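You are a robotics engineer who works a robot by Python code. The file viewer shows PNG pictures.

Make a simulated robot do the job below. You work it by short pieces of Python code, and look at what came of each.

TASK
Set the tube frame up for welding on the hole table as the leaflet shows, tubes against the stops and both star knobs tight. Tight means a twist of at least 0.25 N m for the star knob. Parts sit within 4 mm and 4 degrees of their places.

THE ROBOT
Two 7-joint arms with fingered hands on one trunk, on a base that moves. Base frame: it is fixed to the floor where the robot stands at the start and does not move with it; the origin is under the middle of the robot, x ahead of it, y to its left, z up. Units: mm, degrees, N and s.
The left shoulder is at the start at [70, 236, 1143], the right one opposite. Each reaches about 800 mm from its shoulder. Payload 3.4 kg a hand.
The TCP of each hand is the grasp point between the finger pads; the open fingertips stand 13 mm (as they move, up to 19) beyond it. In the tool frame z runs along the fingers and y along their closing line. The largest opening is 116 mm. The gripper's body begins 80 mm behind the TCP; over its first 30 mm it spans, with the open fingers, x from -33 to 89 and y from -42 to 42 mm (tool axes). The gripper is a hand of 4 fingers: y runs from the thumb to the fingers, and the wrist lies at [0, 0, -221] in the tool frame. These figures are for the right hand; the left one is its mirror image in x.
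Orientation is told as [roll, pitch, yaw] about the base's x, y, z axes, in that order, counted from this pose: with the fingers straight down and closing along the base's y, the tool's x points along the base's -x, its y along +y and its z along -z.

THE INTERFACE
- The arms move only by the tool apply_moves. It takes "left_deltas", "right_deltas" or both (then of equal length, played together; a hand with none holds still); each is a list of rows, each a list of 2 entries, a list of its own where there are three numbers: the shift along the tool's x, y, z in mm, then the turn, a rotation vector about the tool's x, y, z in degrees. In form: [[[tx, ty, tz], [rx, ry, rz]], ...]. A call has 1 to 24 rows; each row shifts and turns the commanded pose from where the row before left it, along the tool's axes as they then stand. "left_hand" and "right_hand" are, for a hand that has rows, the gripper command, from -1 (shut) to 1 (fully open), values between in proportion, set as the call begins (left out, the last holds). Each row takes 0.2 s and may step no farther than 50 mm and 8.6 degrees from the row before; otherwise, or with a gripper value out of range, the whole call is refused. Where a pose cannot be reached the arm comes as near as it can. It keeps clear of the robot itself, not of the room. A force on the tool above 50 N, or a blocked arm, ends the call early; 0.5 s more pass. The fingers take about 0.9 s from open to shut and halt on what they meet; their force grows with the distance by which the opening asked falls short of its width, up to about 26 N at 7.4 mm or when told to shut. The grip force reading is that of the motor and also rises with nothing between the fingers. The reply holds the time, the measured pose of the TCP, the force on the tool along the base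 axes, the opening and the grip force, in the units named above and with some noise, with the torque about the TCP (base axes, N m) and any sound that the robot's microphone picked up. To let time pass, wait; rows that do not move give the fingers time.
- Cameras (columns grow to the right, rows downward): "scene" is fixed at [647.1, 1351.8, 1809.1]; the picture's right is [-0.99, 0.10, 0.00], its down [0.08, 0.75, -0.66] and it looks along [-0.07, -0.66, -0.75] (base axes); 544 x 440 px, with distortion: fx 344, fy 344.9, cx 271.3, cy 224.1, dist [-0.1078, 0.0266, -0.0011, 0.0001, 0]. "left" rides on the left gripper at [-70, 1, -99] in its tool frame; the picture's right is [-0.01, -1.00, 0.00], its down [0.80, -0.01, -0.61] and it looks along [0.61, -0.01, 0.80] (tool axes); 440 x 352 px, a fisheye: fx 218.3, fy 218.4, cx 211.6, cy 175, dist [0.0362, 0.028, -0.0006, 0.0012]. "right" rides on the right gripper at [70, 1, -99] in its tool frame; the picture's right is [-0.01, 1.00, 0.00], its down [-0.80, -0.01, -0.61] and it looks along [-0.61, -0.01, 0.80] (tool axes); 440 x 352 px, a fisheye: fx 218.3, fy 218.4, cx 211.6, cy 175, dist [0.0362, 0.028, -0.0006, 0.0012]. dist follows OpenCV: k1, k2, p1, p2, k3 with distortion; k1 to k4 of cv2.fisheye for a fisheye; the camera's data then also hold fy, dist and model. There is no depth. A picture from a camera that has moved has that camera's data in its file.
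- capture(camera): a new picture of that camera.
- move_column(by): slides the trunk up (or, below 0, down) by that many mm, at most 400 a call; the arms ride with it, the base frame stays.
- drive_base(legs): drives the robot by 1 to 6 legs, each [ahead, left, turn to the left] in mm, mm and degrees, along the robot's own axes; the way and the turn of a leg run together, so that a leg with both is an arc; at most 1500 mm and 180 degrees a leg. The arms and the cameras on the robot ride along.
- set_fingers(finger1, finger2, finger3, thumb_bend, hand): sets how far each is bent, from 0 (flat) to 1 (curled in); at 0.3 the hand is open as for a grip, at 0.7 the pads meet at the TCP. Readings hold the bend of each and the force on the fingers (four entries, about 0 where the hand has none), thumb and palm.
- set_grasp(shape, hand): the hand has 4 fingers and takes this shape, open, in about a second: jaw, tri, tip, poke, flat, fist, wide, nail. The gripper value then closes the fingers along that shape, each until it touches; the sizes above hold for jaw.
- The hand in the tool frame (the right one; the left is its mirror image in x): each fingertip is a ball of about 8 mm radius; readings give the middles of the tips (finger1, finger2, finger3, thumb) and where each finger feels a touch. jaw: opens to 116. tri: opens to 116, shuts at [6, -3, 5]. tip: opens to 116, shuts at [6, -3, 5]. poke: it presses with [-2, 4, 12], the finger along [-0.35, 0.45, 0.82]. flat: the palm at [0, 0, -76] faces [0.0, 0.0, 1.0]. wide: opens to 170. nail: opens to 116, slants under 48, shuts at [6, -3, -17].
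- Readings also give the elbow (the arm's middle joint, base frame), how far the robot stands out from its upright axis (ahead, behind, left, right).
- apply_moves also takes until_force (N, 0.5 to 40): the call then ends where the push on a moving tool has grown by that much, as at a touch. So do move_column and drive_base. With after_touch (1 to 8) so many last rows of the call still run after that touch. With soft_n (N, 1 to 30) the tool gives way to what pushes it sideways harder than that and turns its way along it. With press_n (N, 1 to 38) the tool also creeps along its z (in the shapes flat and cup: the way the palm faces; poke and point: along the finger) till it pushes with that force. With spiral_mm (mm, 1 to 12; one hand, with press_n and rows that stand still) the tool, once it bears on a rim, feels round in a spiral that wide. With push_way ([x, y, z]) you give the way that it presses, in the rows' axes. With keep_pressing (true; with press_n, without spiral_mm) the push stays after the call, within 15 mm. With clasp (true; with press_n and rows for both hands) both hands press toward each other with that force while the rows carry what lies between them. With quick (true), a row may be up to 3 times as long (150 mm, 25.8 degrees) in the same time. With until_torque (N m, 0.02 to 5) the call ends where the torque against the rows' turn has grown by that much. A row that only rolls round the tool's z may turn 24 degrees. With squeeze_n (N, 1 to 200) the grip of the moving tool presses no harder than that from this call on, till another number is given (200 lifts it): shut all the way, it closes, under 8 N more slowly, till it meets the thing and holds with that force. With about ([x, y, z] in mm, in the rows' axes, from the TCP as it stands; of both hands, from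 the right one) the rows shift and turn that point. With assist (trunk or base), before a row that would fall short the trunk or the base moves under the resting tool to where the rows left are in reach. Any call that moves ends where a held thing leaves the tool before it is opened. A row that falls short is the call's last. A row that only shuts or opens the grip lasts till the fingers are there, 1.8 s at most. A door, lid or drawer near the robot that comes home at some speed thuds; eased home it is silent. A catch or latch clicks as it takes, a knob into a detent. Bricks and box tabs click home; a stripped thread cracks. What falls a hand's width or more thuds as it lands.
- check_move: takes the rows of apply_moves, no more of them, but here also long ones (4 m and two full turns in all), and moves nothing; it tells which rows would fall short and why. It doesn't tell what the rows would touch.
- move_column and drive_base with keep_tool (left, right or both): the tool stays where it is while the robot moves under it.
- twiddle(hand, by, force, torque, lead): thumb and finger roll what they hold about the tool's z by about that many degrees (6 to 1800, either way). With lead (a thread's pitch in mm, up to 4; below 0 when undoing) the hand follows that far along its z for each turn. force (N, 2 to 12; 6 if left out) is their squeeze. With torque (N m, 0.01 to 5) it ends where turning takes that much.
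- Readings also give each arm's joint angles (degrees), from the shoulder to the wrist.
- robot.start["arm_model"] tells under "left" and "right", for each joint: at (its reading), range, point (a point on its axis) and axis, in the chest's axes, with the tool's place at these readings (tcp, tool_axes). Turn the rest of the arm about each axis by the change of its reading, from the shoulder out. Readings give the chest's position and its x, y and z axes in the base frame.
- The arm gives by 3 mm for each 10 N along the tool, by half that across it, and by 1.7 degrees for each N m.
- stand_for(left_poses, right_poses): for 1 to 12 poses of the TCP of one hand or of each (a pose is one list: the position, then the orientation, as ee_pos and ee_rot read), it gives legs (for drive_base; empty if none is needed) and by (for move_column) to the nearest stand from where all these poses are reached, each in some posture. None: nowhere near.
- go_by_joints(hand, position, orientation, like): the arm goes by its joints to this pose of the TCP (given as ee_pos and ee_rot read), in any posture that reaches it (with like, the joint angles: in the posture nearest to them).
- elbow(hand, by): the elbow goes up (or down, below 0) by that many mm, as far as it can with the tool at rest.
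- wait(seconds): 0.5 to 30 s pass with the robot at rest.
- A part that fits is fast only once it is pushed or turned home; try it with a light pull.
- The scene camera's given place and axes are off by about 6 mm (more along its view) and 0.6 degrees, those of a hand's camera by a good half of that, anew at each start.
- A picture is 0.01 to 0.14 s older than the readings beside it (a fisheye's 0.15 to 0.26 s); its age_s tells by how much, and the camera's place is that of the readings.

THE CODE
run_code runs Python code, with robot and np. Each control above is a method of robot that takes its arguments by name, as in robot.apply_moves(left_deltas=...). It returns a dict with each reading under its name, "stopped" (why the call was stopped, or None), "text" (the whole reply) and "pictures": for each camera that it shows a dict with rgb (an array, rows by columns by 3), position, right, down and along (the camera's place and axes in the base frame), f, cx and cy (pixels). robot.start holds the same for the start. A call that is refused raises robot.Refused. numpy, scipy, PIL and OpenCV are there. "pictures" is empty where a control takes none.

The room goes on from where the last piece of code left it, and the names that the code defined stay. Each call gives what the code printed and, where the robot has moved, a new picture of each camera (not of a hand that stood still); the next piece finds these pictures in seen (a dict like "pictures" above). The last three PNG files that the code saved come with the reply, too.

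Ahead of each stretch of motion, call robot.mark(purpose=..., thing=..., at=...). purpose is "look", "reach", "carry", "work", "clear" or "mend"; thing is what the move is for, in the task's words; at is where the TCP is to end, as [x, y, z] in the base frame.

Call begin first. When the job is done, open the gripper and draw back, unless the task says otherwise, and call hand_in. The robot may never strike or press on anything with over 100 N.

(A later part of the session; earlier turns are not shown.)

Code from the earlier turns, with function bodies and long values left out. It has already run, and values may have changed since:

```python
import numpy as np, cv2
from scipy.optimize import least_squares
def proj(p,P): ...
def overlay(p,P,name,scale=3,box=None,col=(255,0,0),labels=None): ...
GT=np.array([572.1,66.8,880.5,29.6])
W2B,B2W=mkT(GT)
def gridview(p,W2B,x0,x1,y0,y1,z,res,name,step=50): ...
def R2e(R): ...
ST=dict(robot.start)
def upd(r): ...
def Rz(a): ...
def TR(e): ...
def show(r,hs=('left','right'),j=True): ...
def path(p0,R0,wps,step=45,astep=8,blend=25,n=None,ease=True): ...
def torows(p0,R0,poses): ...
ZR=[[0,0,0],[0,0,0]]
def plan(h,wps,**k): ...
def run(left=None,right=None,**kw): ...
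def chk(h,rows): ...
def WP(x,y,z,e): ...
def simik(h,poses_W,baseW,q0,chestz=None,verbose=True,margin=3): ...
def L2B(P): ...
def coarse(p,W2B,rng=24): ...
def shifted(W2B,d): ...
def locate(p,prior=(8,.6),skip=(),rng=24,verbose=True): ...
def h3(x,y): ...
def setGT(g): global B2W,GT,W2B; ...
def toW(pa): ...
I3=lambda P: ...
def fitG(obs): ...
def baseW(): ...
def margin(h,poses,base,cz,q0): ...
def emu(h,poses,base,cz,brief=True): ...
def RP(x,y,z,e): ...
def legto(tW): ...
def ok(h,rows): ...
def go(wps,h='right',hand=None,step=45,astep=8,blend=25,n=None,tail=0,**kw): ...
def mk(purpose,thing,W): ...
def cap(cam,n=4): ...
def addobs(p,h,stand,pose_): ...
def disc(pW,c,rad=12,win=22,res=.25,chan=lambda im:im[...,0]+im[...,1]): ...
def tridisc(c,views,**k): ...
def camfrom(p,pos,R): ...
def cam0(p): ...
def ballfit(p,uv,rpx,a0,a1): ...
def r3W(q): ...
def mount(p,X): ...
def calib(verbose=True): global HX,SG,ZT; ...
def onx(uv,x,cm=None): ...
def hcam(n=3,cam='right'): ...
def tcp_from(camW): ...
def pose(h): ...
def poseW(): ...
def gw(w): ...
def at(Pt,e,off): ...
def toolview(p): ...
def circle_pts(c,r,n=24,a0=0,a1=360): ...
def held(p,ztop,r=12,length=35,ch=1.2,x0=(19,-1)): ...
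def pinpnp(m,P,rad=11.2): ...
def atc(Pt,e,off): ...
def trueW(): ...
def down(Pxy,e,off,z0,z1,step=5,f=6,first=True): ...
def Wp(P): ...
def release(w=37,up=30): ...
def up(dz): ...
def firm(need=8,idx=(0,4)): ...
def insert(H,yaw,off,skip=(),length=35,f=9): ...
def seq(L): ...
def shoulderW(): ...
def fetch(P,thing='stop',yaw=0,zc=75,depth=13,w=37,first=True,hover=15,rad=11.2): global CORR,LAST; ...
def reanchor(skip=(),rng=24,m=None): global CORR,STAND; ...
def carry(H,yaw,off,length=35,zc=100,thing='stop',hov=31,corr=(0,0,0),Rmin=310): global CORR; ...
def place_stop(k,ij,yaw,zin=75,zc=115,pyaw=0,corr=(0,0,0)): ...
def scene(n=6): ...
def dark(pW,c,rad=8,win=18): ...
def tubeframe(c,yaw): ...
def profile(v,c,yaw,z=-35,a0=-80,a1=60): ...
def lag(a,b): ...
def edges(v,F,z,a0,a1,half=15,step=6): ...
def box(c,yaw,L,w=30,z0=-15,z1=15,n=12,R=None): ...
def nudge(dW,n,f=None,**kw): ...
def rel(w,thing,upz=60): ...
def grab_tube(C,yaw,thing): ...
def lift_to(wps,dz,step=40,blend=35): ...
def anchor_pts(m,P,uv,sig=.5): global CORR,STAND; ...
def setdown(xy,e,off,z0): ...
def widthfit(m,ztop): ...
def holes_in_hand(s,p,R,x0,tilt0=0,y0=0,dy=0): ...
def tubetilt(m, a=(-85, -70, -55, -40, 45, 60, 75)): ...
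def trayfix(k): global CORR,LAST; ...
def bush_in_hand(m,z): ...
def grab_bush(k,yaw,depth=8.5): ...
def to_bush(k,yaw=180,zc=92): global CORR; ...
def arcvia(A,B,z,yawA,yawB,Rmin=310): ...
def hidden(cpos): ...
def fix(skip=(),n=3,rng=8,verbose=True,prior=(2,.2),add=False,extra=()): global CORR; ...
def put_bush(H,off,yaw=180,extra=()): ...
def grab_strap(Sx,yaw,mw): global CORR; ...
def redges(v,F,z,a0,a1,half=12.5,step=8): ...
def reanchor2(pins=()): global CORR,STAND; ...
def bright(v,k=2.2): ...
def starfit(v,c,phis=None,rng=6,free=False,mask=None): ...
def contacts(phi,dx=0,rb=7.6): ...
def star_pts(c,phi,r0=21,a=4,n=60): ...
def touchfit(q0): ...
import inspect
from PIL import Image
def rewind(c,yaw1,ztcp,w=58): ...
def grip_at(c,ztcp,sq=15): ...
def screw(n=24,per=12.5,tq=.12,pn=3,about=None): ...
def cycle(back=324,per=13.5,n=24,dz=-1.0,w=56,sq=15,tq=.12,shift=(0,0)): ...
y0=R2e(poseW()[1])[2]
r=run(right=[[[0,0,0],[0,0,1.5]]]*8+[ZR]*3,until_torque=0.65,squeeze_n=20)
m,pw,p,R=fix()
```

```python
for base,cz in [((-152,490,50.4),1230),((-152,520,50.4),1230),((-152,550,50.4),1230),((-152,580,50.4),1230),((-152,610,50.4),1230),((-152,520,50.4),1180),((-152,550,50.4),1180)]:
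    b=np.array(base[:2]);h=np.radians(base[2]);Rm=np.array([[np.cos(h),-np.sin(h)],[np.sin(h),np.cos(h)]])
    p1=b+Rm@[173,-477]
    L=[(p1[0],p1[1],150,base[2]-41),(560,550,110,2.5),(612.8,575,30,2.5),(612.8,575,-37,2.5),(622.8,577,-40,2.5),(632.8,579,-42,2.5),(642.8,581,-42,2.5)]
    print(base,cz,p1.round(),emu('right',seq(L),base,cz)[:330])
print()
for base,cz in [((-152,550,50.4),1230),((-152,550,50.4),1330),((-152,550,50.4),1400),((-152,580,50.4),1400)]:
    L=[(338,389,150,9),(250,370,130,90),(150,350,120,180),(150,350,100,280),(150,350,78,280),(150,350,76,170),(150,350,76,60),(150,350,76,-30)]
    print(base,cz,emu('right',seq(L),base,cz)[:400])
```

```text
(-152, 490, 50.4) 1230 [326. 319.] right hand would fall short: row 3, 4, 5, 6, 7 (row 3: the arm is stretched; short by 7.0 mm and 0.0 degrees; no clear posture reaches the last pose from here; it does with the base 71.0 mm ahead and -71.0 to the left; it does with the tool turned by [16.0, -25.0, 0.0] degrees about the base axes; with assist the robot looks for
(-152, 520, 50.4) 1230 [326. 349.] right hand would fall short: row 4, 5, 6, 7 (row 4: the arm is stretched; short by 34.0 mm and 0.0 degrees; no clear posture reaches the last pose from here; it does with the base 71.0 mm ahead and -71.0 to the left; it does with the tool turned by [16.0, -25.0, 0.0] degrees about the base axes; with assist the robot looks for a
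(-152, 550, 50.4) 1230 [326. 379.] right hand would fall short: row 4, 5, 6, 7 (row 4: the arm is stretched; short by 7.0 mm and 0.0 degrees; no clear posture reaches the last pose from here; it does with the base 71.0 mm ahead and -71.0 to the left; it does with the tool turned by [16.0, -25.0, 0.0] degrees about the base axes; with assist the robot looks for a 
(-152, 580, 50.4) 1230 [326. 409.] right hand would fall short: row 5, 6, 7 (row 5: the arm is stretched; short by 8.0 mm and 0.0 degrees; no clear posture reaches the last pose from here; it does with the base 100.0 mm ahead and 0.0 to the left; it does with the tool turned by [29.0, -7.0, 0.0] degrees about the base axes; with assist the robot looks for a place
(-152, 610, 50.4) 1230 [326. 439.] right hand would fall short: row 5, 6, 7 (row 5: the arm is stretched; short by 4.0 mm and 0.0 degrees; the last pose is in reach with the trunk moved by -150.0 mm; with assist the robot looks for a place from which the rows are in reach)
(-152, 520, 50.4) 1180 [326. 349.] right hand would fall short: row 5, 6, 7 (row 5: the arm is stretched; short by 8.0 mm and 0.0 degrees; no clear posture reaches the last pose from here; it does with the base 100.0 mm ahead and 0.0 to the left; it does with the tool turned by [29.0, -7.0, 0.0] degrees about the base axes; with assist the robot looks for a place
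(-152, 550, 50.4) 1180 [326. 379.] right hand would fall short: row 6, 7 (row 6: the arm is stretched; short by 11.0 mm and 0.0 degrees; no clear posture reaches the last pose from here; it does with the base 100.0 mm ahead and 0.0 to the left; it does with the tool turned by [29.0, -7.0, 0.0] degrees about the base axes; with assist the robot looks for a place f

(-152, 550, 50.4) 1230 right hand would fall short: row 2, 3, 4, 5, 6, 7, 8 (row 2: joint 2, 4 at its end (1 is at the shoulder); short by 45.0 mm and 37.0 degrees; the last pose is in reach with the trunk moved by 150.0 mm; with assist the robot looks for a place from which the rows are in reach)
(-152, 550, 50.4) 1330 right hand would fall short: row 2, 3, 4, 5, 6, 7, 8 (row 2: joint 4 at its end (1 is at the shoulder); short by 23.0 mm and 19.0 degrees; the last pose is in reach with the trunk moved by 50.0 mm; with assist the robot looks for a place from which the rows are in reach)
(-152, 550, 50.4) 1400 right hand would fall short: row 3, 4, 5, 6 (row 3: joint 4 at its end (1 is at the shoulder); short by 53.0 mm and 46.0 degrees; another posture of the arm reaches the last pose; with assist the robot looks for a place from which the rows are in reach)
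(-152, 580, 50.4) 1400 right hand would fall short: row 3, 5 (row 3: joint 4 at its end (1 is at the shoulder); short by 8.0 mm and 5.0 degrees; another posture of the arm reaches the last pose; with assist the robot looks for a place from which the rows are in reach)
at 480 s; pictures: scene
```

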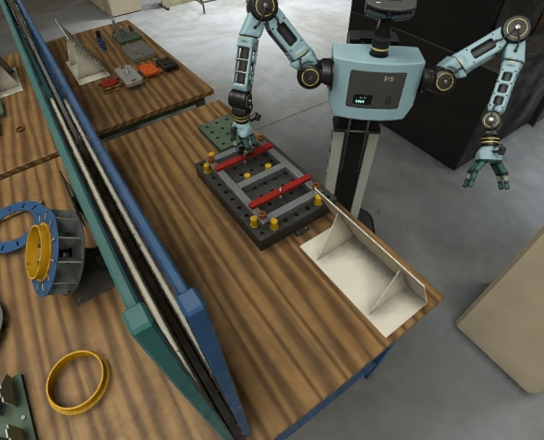

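```python
import re
def margin(base,cz):
    b=np.array(base[:2]);h=np.radians(base[2]);Rm=np.array([[np.cos(h),-np.sin(h)],[np.sin(h),np.cos(h)]])
    p1=b+Rm@[173,-477]
    L=[(p1[0],p1[1],150,base[2]-41),(560,550,110,2.5),(612.8,575,30,2.5),(612.8,575,-37,2.5),(672.8,585,-37,2.5)]
    t=emu('right',seq(L),base,cz);s=b+Rm@[66.5,-236]
    return base,cz,'hand',p1.round(),'sh',s.round(),re.findall(r'row (\d).*?short by ([\d.]+)',t)[:1]
for base in [(-150,620,47),(-145,620,47),(-150,620,50.4),(-150,640,50.4),(-150,620,55),(-150,600,60),(-150,600,65)]:
    for cz in (1230,1200): print(*margin(base,cz))
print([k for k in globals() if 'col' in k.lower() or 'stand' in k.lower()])
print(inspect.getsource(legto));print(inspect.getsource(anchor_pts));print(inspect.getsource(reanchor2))
```

```text
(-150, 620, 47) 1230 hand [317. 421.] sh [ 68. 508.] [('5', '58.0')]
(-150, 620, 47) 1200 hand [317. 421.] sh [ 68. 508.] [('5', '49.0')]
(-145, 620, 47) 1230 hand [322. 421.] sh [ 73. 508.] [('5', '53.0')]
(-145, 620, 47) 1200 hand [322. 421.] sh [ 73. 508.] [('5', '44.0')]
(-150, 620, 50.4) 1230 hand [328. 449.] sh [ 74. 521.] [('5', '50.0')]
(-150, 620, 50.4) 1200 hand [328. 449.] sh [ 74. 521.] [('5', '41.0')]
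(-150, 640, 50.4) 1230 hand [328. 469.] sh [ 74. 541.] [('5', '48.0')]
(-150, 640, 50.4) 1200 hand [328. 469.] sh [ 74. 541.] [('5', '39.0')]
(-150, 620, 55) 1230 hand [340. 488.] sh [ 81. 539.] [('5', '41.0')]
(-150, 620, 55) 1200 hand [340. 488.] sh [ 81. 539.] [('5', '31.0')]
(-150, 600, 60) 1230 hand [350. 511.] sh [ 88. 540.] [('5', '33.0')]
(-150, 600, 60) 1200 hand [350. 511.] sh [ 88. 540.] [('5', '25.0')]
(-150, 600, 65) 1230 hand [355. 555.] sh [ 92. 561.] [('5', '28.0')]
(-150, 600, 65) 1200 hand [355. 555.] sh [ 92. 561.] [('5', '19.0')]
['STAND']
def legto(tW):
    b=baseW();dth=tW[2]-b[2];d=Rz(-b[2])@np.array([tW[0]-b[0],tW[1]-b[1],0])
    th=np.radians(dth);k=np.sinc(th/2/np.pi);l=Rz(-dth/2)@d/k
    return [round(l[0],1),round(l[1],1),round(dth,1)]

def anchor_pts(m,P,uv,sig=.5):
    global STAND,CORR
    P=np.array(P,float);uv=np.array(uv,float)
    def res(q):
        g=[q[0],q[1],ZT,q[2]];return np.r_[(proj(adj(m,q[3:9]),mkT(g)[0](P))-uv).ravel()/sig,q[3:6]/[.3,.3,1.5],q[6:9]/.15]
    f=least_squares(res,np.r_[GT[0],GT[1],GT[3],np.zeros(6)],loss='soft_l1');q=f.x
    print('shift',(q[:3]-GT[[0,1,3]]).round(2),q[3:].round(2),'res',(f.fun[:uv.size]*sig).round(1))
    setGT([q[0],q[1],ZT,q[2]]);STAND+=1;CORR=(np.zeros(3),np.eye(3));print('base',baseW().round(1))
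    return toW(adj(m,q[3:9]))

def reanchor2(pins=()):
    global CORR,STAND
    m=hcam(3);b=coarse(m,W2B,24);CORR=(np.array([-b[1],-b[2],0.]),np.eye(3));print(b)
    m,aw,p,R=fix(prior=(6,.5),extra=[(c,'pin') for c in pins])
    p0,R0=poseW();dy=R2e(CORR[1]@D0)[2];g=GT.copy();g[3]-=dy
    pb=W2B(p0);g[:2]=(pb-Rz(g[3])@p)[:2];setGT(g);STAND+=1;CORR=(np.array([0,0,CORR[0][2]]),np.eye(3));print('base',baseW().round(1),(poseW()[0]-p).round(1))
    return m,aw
at 480 s; pictures: scene
```

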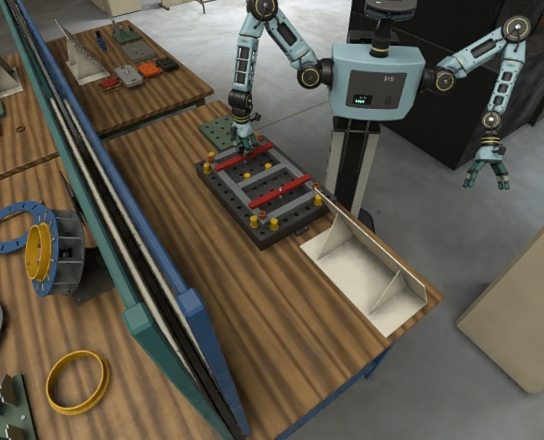

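```python
l=cap('left',3)
Image.fromarray(np.clip(l['rgb'],0,255).astype(np.uint8)).resize((1320,1056),Image.BICUBIC).save('l.png')
s=scene(6)
im=np.clip(255*(s['rgb']/255.)**.6,0,255).astype(np.uint8)
k=4;x0,y0=250,60
I=Image.fromarray(im[y0:420,x0:544]).resize(((544-x0)*k,(420-y0)*k),Image.BICUBIC)
from PIL import ImageDraw
d=ImageDraw.Draw(I)
zf=-GT[2]
def circ(c,r,z,col):
    a=np.radians(np.arange(0,361,5));P=np.c_[c[0]+r*np.cos(a),c[1]+r*np.sin(a),np.full(len(a),z)]
    u=(proj(s,P)-[x0,y0]+.5)*k;d.line([tuple(q) for q in u],fill=col)
circ(baseW(),263,zf+150,'red');circ(baseW(),263,zf,'orange');circ((0,900),25,zf,'cyan');circ((0,900),25,-200,'cyan')
I.save('s.png');print(robot.start['stands out'])
```

```text
[592.0, 263.0, 484.0, 507.0]
at 480 s; pictures: l.png, s.png
```

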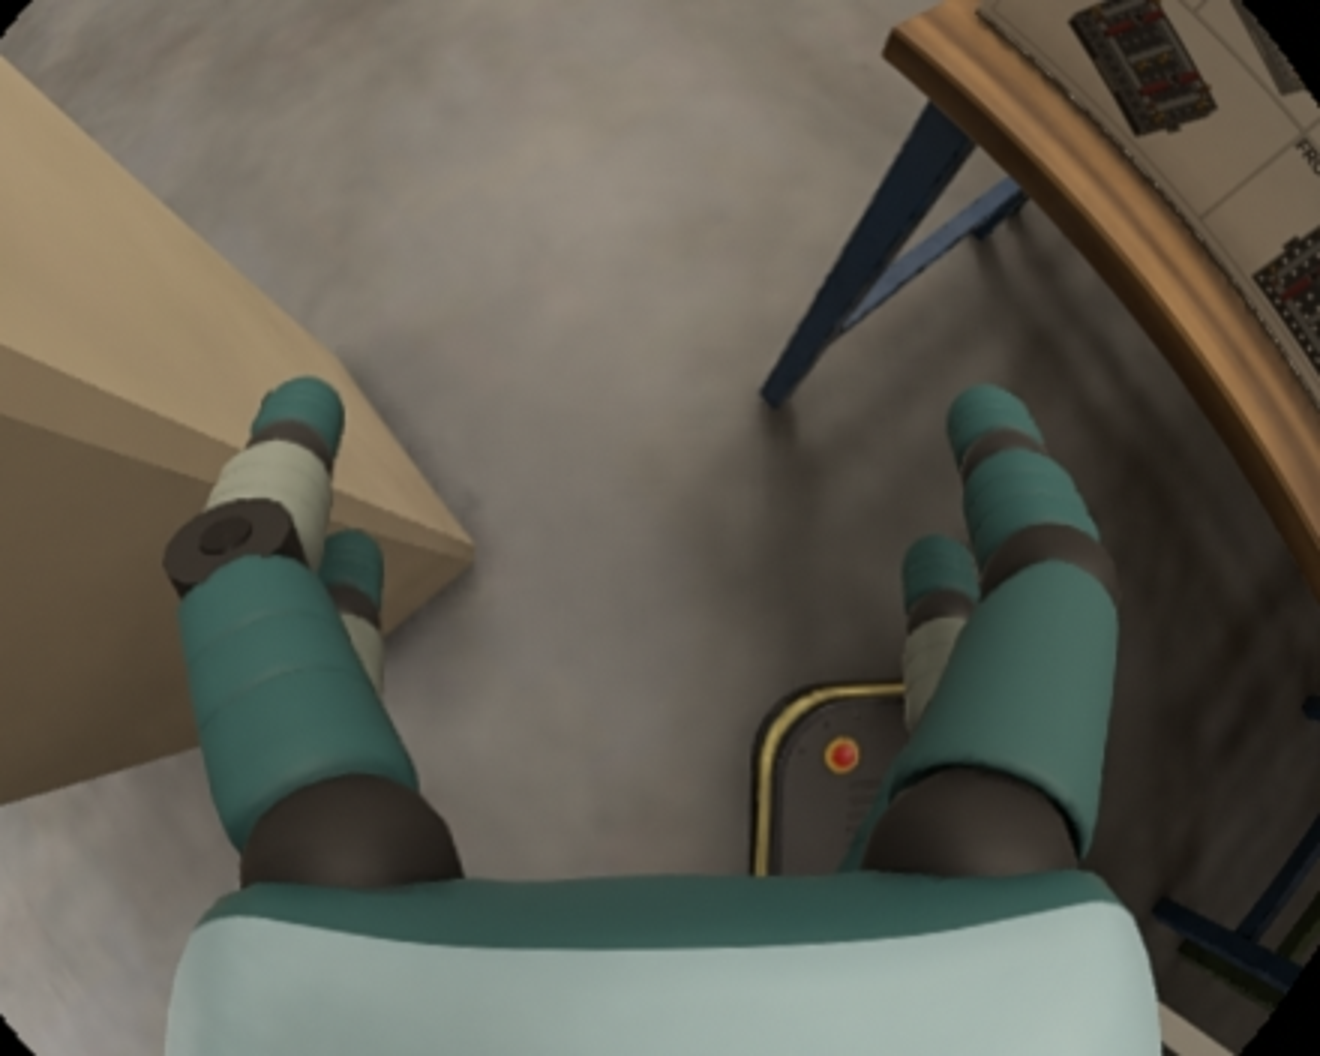

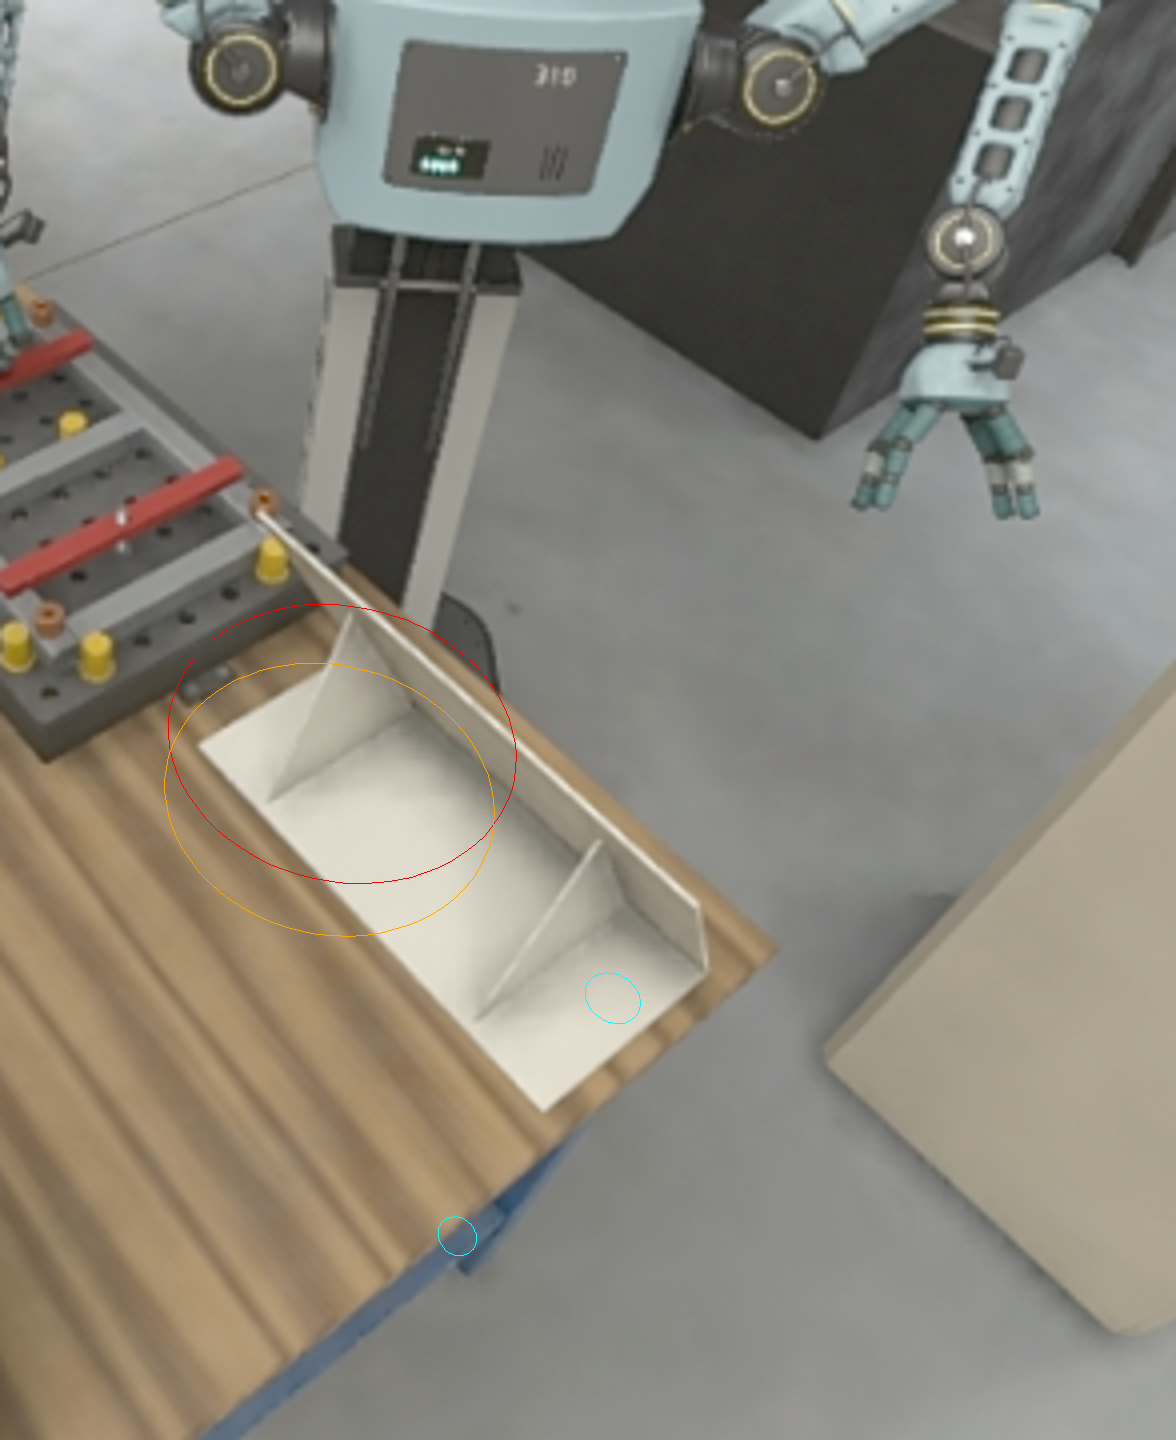

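```python
def ray_hit(v,uv,z,x0):
    return least_squares(lambda q:proj(v,np.array([[q[0],q[1],z]]))[0]-uv,x0).x
x,y,hd=ST['robot x, y, heading']
def B2R(P): return Rz(-hd)@(np.array(P)-[x,y,0])
for z in (100,150,200,250):
    print(z,[B2R([*ray_hit(l,(np.array(u)+.5)/3-.5,z,[0,400]),z]).round()[:2].tolist() for u in [(890,681),(830,683),(775,712),(752,770),(752,860)]])
for u in [(775,408),(762,394)]:
    P=[*ray_hit(l,(np.array(u)+.5)/3-.5,0,[300,900]),0];print('leg',B2W(P).round())
b=baseW()
def RW(P): return Rz(b[2])@np.array(P,float)+[b[0],b[1],0]
for a,c in [((333,287),(521,293)),((335,228),(520,258)),((333,228),(612,236))]:
    uv=np.array([a,c])/4+[x0,y0]-.375
    f=least_squares(lambda q:(proj(s,np.array([RW([q[0],-q[1],q[2]]),RW([q[0],q[1],q[2]])]))-uv).ravel(),[0,80,0]);print(f.x.round(),f.fun.round(1))
```

```text
100 [[214.0, -3.0], [216.0, 100.0], [173.0, 190.0], [80.0, 225.0], [-72.0, 222.0]]
150 [[220.0, 17.0], [222.0, 115.0], [181.0, 201.0], [93.0, 234.0], [-52.0, 231.0]]
200 [[227.0, 38.0], [228.0, 131.0], [189.0, 212.0], [106.0, 244.0], [-31.0, 240.0]]
250 [[233.0, 58.0], [234.0, 146.0], [197.0, 223.0], [118.0, 253.0], [-11.0, 250.0]]
leg [ -10.  905. -885.]
leg [ -11.  939. -885.]
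[-44. 106.  26.] [ 0.  -0.4 -0.   0.4]
[-92. 105.  56.] [-0.1  2.6  0.1 -2.6]
[113. 133. 201.] [ 0.  -0.8 -0.   0.8]
at 480 s; pictures: none, as the robot has not moved
```

```python
rel(72,'star knob',80)
r=go([up(80)],step=30);show(r,['right'])
m,pw,p,R=fix()
print(starfit(pw,[150,100,76.8],free=True).round(2))
print('strap',redges(pw,lambda P:P+[150,100,0],44.5,-110,-40),redges(pw,lambda P:P+[150,100,0],44.5,60,125))
Image.fromarray(np.clip(m['rgb'],0,255).astype(np.uint8)).resize((1320,1056),Image.BICUBIC).save('h.png')
print(baseW(),legto((-154,620,53)))
```

```text
right W [151.5 100.3 152.9] rot [-0.2 -0.4  8.3] F [-0.4  0.3  0.2] T [ 0.01 -0.02 -0.01] w 70.8 g 0.0 ff [0.0, 0.0, 0.1, 0.1, 0.0, 0.1]
   q [53.8, 146.8, -69.8, 136.6, -70.2, 67.6, 123.4] elbow [-83. -67. 480.]
  > right joints allow a turn about the tool's z of: [50.0, -300.0]
marks 8 0 rms 0.14 true [148.7  99.3 151.2] [-0.18 -0.5   8.14] corr [-2.8 -1.  -1.7]
[150.48 100.    62.57  19.47   3.97]
strap (np.float64(0.81), np.float64(-0.42), np.float64(26.49), np.float64(-0.005)) (np.float64(0.86), np.float64(-0.5), np.float64(30.14), np.float64(-0.0374))
[-329.92173924  270.29676742   50.39915096] [np.float64(383.5), np.float64(78.7), np.float64(2.6)]
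at 484 s; pictures: scene, right, h.png
```

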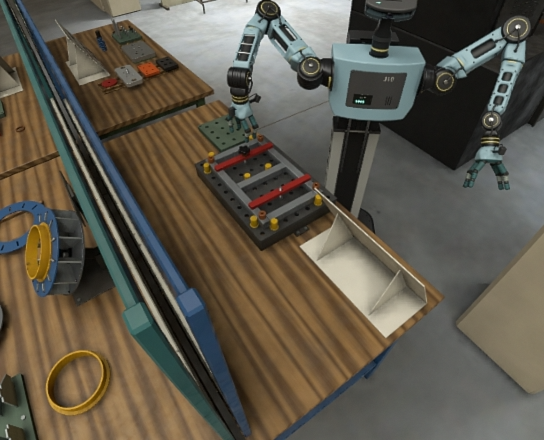

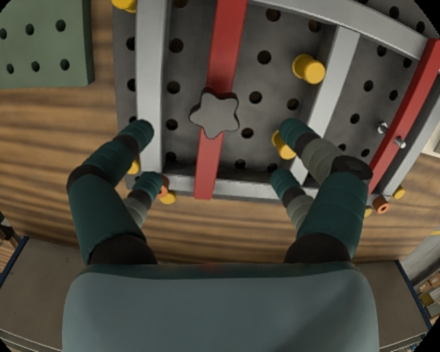

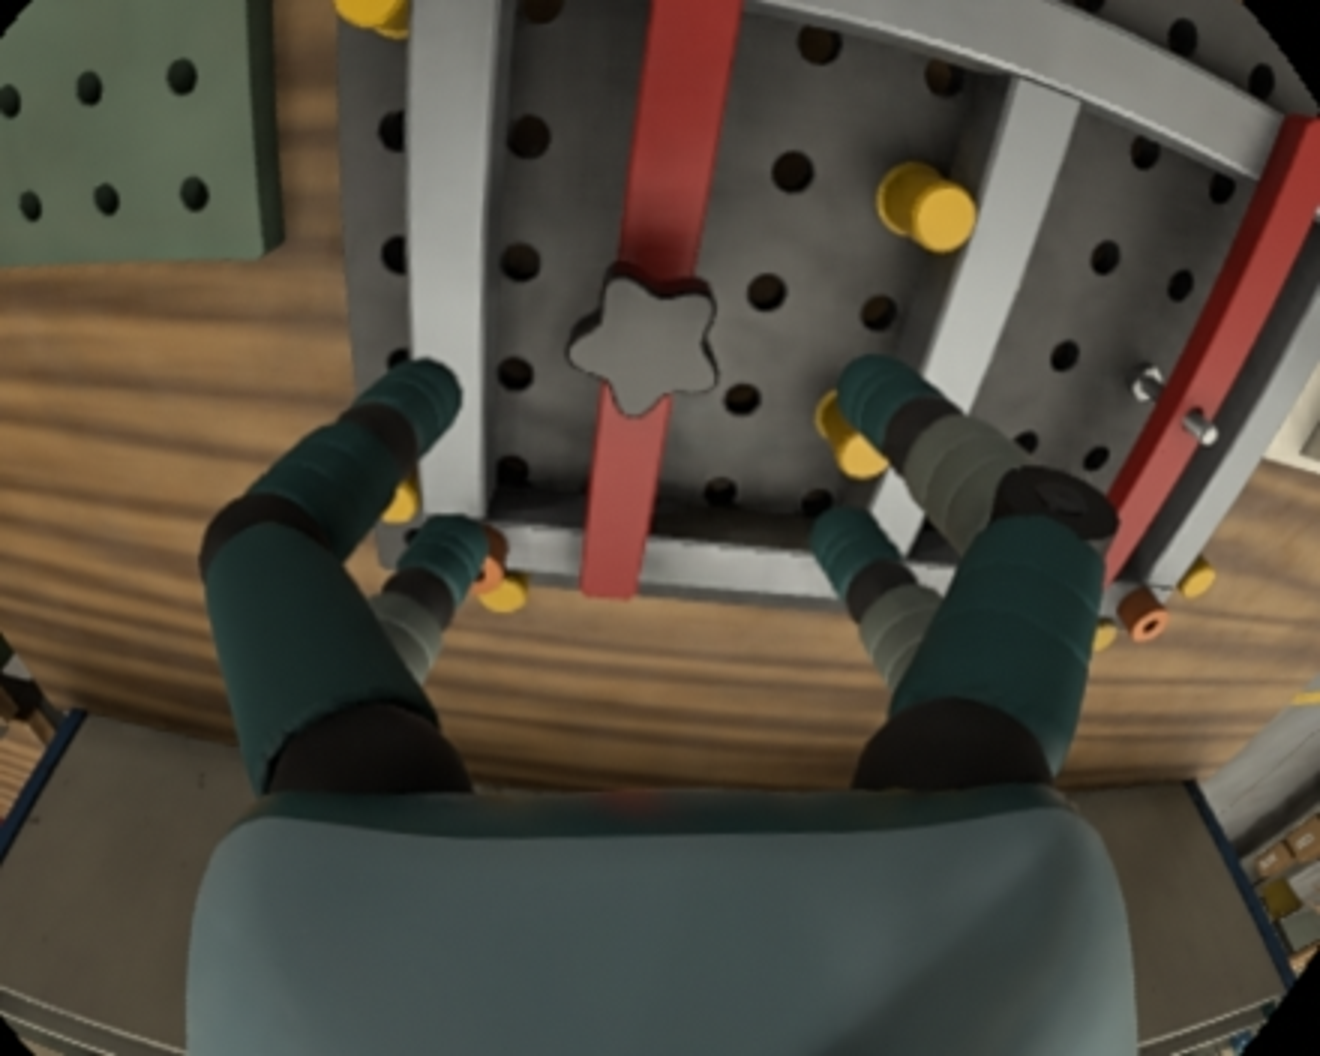

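```python
mk('reach','second star knob',[612.8,575,-35])
r=upd(robot.drive_base(legs=[[float(v) for v in legto((-153,620,53))]]));show(r,['right']);print(baseW())
m=hcam(3);mw=toW(m)
P=np.array([[300,450,0],[300,400,0],[300,350,0],[250,450,0],[612.8,575,-32],[197.5,536.4,-62],[272.7,410.3,50]])
overlay(mw,P,'h.png')
```

```text
right W [337.  470.6 153.1] rot [-0.2 -0.3 10.4] F [0.7 0.5 0.2] T [ 0.03 -0.02 -0.02] w 70.8 g 0.0 ff [0.0, 0.0, 0.1, 0.0, 0.1, 0.1]
   q [53.7, 146.7, -69.6, 136.5, -70.1, 67.7, 123.5] elbow [112. 298. 480.]
[-155.26261081  617.73891923   52.49915096]
at 486 s; pictures: scene, right, left, h.png
```

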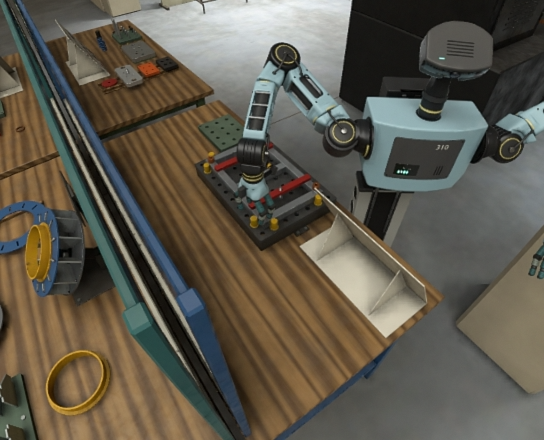

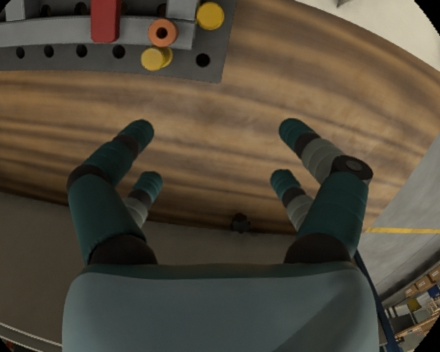

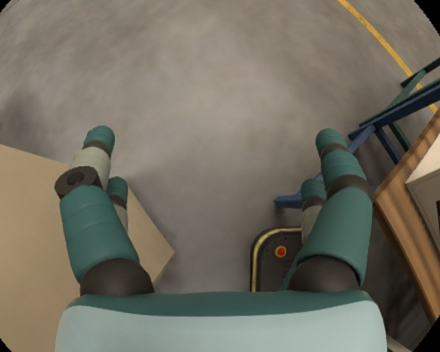

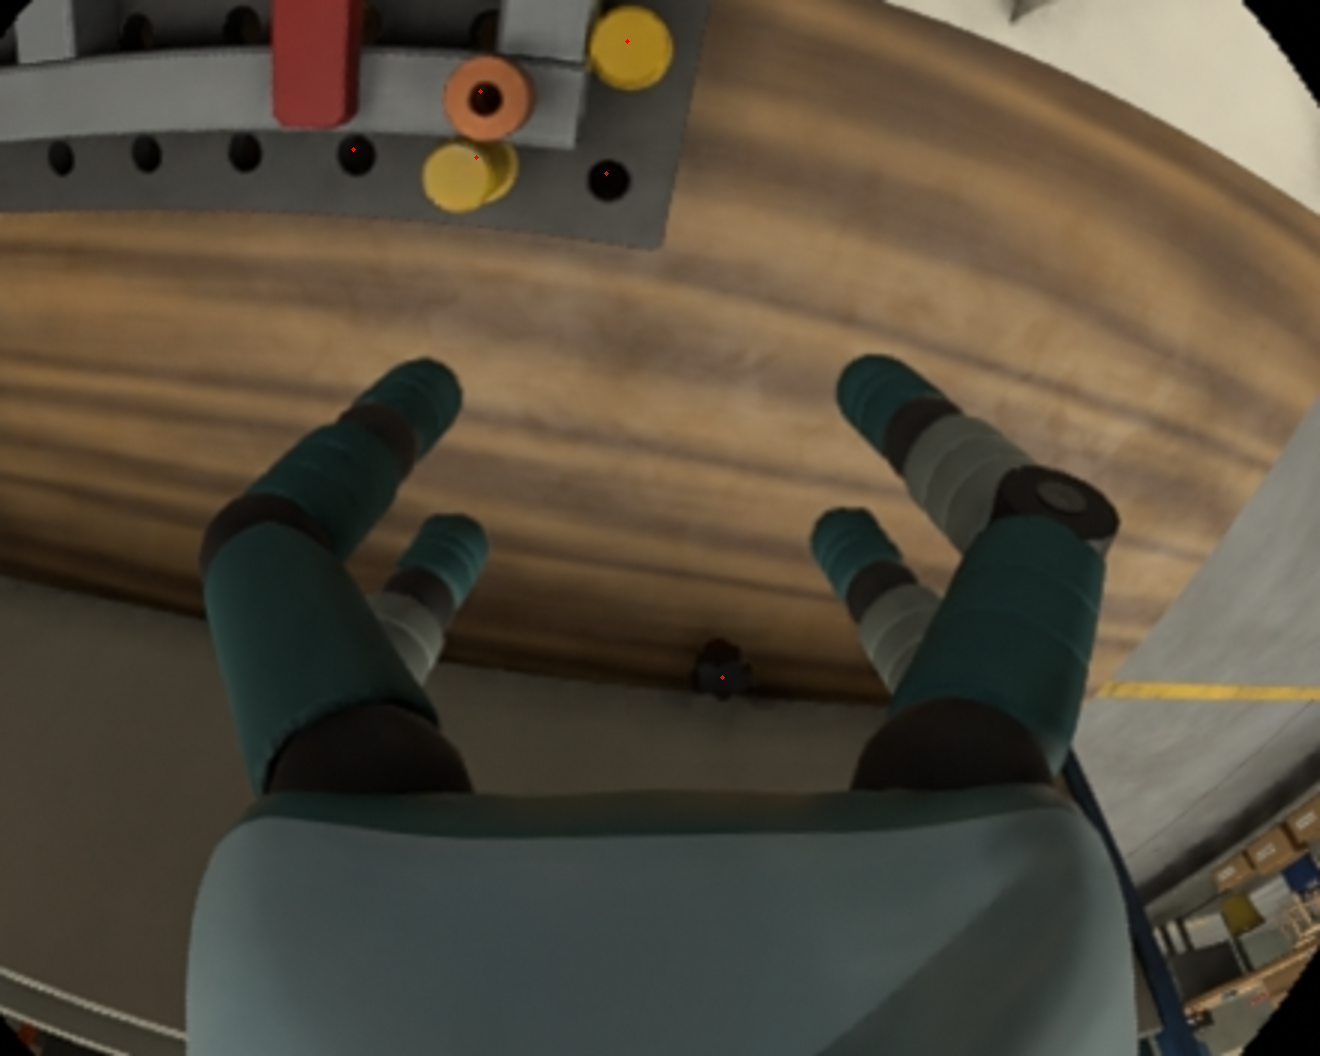

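```python
P=[[300,450,0],[300,350,0],[300,300,0],[300,250,0],[300,200,0],[250,450,35],[272.7,410.3,50],[612.8,575,-32]]
uv=[h3(608,181),h3(356,155),h3(245,152),h3(147,153),h3(61,157),h3(631,48),h3(486,98),h3(723,677)]
aw=anchor_pts(m,P,uv)
print(starfit(aw,[612.8,575,-32]).round(1),poseW()[0].round(1),shoulderW().round())
p,R=pose('right')
def chkW(L):
    p,R=pose('right');t=robot.check_move(right_deltas=torows(p,R,[WP(x,y,z,[0,0,w]) for x,y,z,w in L]))['text'];return '\n'.join(l for l in t.split('\n') if 'fingertips at' not in l)
print(chkW([(560,560,90,2.5),(612.8,575,30,2.5),(612.8,575,-37,2.5)]))
print(chkW([(560,560,90,2.5),(612.8,575,30,2.5),(612.8,575,-37,2.5),(652.8,578,-37,2.5)]))
```

```text
shift [-0.13  3.27 -0.19] [-0.    0.    0.63  0.08 -0.03  0.  ] res [ 0.5 -0.3  0.4  0.   0.2  0.  -0.1  0.1 -0.1  0.  -0.3 -1.4 -0.1  0.6
 -0.4  0.6]
base [-158.9  614.3   52.7]
[613.6 575.5  19.2] [333.9 468.9 153.1] [ 71. 527.   0.]
every row is in reach
right hand would fall short: row 4 (row 4: the arm is stretched; short by 27.0 mm and 0.0 degrees; no clear posture reaches the last pose from here; it does with the base 0.0 mm ahead and -100.0 to the left; it does with the tool turned by [16.0, -25.0, 0.0] degrees about the base axes; with assist the robot looks for a place from which the rows are in reach)
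at 486 s; pictures: scene
```

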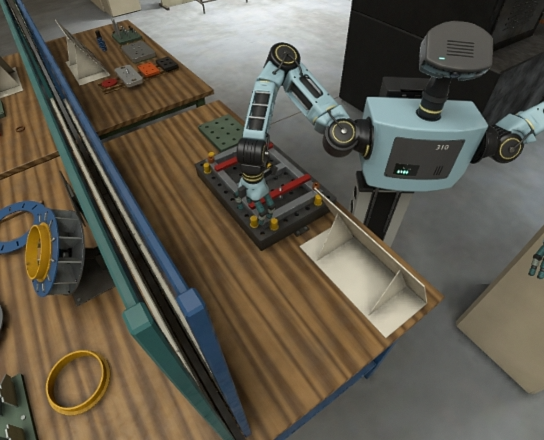

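```python
mk('reach','second star knob',[612.8,575,-35])
r=go([WP(520,550,90,[0,0,2]),WP(596,574,18,[0,0,2])],hand=gw(62),step=40,blend=60);show(r,['right'])
m=hcam(4);mw=toW(m)
for z in (-34,-32,-30): print(z,starfit(mw,[612.8,575,z],free=True).round(1))
gridview(bright(mw,1.8),I3,540,700,490,660,-65,.25,'g.png')
overlay(bright(mw,1.8),np.array([[669,y,-65] for y in range(480,680,20)]+[[612.8,575,-32]]),'h.png')
```

```text
right W [599.1 576.3  17.3] rot [0.  0.2 2. ] F [-0.3 -0.2  0.2] T [-0.    0.01  0.04] w 61.2 g 0.1 ff [0.0, 0.1, 0.0, 0.1, 0.0, 0.1]
   q [46.4, 73.2, -49.9, 55.7, -98.2, 81.7, 119.5] elbow [329. 442. 287.]
  > right joints allow a turn about the tool's z of: [50.0, -290.0]
-34 [615.7 577.3  21.1  20.7   3.7]
-32 [614.6 577.2  21.   20.4   3.6]
-30 [613.5 577.1  21.   20.1   3.6]
at 489 s; pictures: scene, right, g.png, h.png
```

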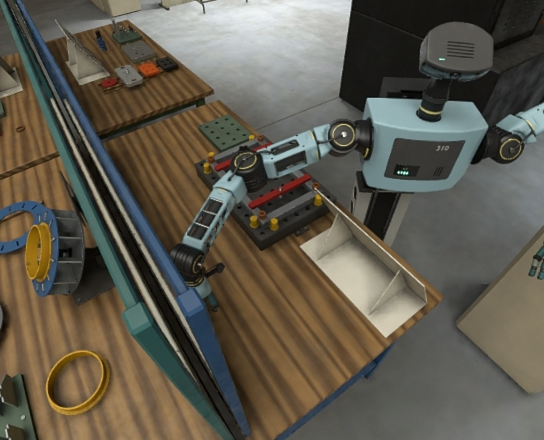

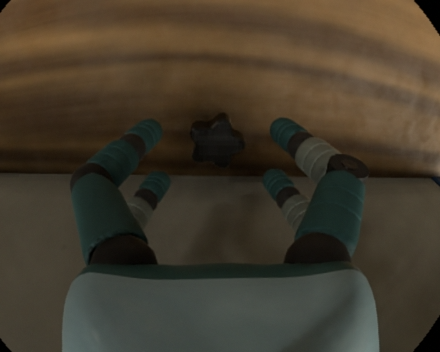

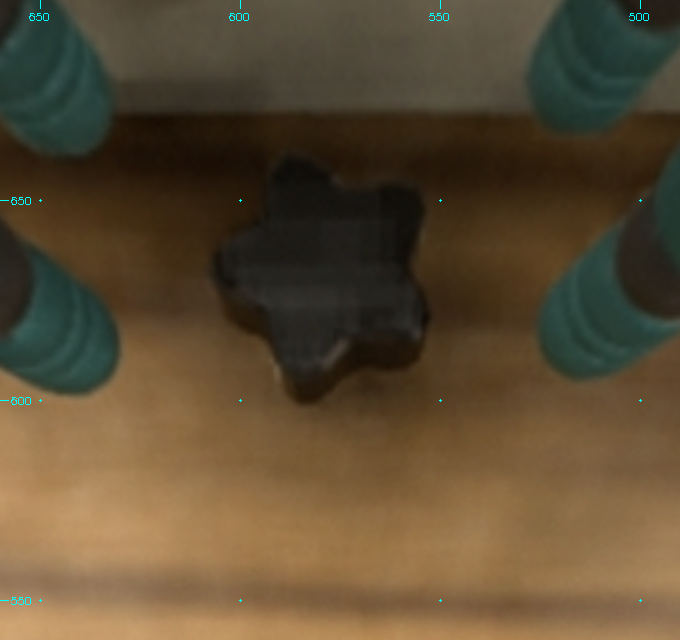

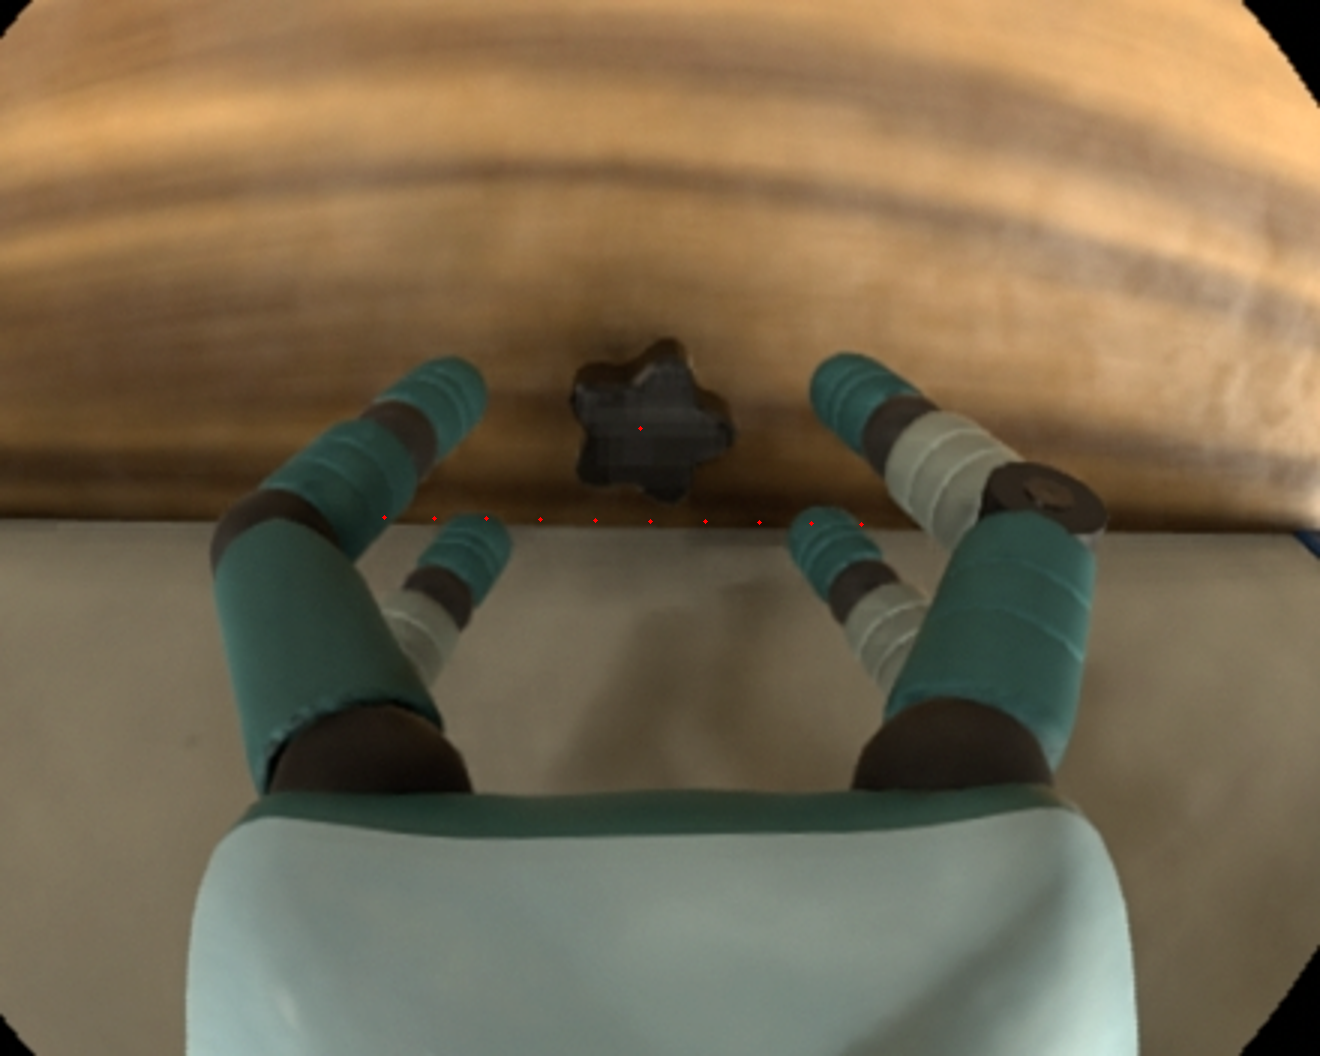

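```python
K2c=np.array([613.6,577.1])
p,R=pose('right')
e=[0,0,3]
tx,ty=K2c[0]-0.3,K2c[1]-2
ps=[WP(606,575.6,8,e),WP(611,ty,-3,e),WP(tx,ty,-14,e),WP(tx,ty,-24,e),WP(tx,ty,-33,e)]
d0=poseW()[0]-np.array([596,574,18]);print('offset of reading from last aim',d0.round(1))
rows=torows(p,R,ps);ok('right',rows)
r=run(right=rows,until_force=8);show(r,['right'])
m=hcam(4);tv=toolview(m);mw=toW(m)
for z in (-34,-32,-30,-28): 
    q=starfit(mw,[613.6,577,z],free=True);pw_,Rw_=tcp_from(mw);print(z,q.round(1),(Rw_.T@(np.array([q[0],q[1],z])-pw_)).round(1))
overlay(bright(mw,1.8),None,'h.png')
```

```text
offset of reading from last aim [ 3.1  2.3 -0.7]
right W [612.  573.8 -30.5] rot [-0.4 -0.2  2.9] F [-0.1 -0.3 -0.4] T [-0.02  0.    0.  ] w 61.2 g 0.1 ff [0.1, 0.0, 0.0, 0.0, 0.1, 0.0]
   q [47.8, 64.3, -51.1, 41.2, -101.5, 76.8, 111.9] elbow [329. 477. 263.]
  > right joints allow a turn about the tool's z of: [60.0, -280.0]
-34 [616.8 578.   19.8  20.8   4.1] [-5.   4.   3.5]
-32 [614.4 576.9  20.9  21.2   4. ] [-2.5  3.   1.5]
-30 [613.  576.8  21.   20.9   3.9] [-1.1  3.  -0.5]
-28 [612.7 576.9  16.5  20.2   3.4] [-0.8  3.  -2.5]
at 492 s; pictures: scene, right, h.png
```

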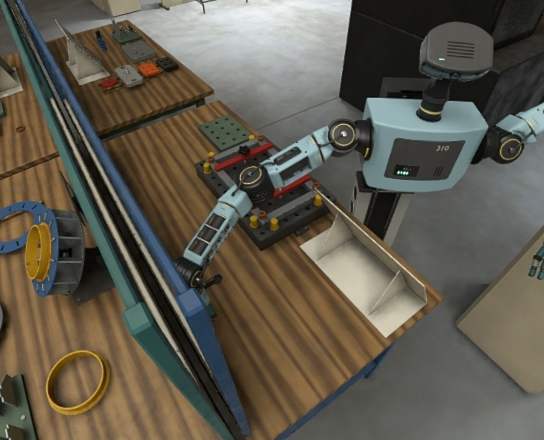

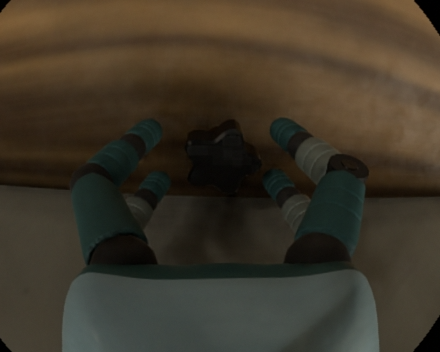

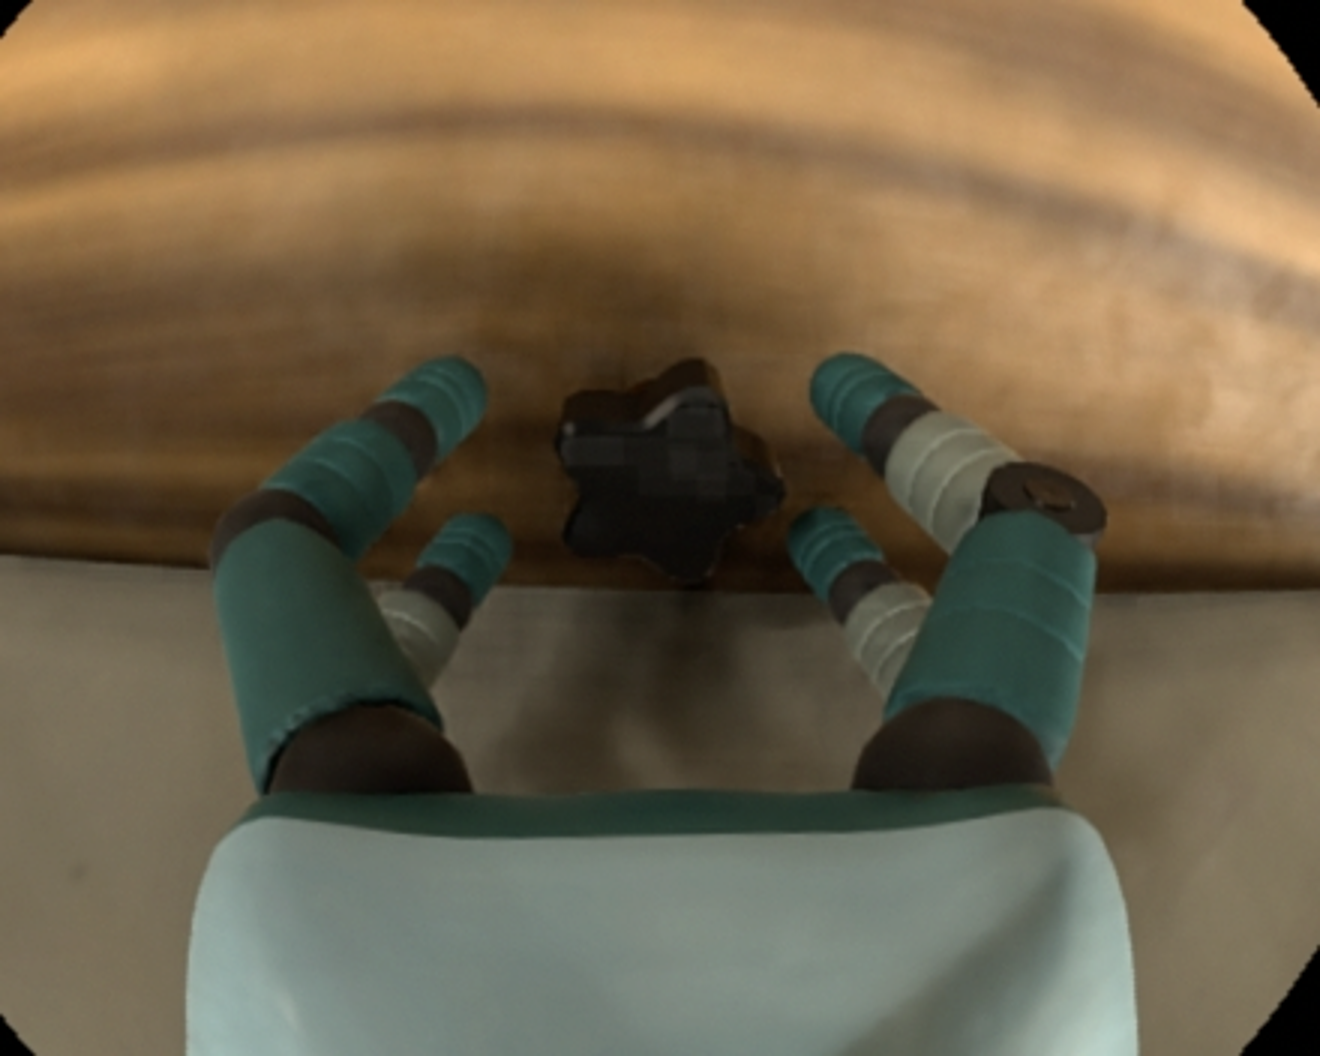

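```python
r=run(right=[[[-0.3,0.3,2.2],[0,0,0]],ZR,ZR],right_hand=-1,squeeze_n=15);firm(need=6)
show(ST,['right']);print(ST['right_fingertips'],ST['right_touch']);print(touchfit([0,2,18]))
m=hcam(4);mw=toW(m)
pw_,Rw_=tcp_from(mw)
for z in (-34,-32,-30,-28): 
    q=starfit(mw,[613.6,577,z],free=True);print(z,q.round(1),(Rw_.T@(np.array([q[0],q[1],z])-pw_)).round(1))
overlay(bright(mw,1.8),None,'h.png')
```

```text
Traceback (most recent call last):
  File "code136", line 1, in <module>
    r=run(right=[[[-0.3,0.3,2.2],[0,0,0]],ZR,ZR],right_hand=-1,squeeze_n=15);firm(need=6)
                                                                             ~~~~^^^^^^^^
  File "code36", line 6, in firm
    if min(ST['right_finger forces'][k] for k in idx)<need: raise RuntimeError('weak grip')
                                                            ^^^^^^^^^^^^^^^^^^^^^^^^^^^^^^^
RuntimeError: weak grip
at 494 s; pictures: scene, right
```

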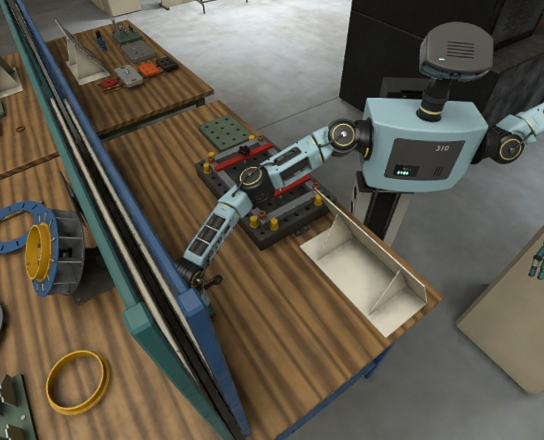

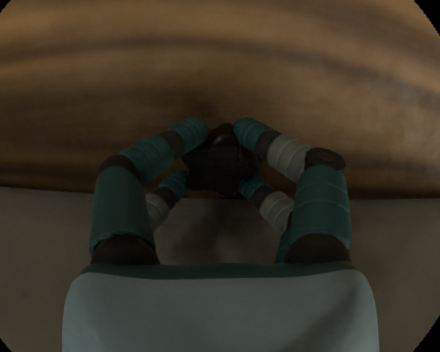

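```python
show(ST,['right']);print(ST['right_fingertips'],ST['right_touch'])
m=hcam(4);mw=toW(m)
pw_,Rw_=tcp_from(mw)
for z in (-34,-32,-30,-28): 
    q=starfit(mw,[613.6,577,z],free=True);print(z,q.round(1),(Rw_.T@(np.array([q[0],q[1],z])-pw_)).round(1))
overlay(bright(mw,2.5),None,'h.png',scale=6,box=(130,80,310,240))
```

```text
right W [611.1 574.8 -33.4] rot [-0.3 -0.1  3. ] F [ 0.9 -0.1  0.3] T [-0.03  0.02 -0.02] w 21.1 g 10.9 ff [7.4, 8.6, 15.1, 0.0, 1.1, 0.1]
   q [47.6, 64.0, -51.1, 40.9, -101.4, 76.5, 111.8] elbow [329. 478. 262.]
[[19.5, 15.1, 3.7], [-18.0, 17.6, 3.6], [-19.1, -25.6, 5.4], [18.6, -9.0, 1.2]] [[15.3, 9.7, 2.5], [-18.8, 12.4, 4.4], [-16.4, -20.9, 5.1], [17.3, -4.6, 0.2]]
-34 [616.2 575.9  23.9  21.    3.7] [-5.2  0.9  0.6]
-32 [615.1 576.1  22.6  20.8   3.7] [-4.   1.1 -1.4]
-30 [613.5 575.8  23.3  20.3   3.5] [-2.5  0.9 -3.4]
-28 [612.3 575.8  20.9  20.2   3.7] [-1.3  0.9 -5.4]
at 494 s; pictures: h.png
```

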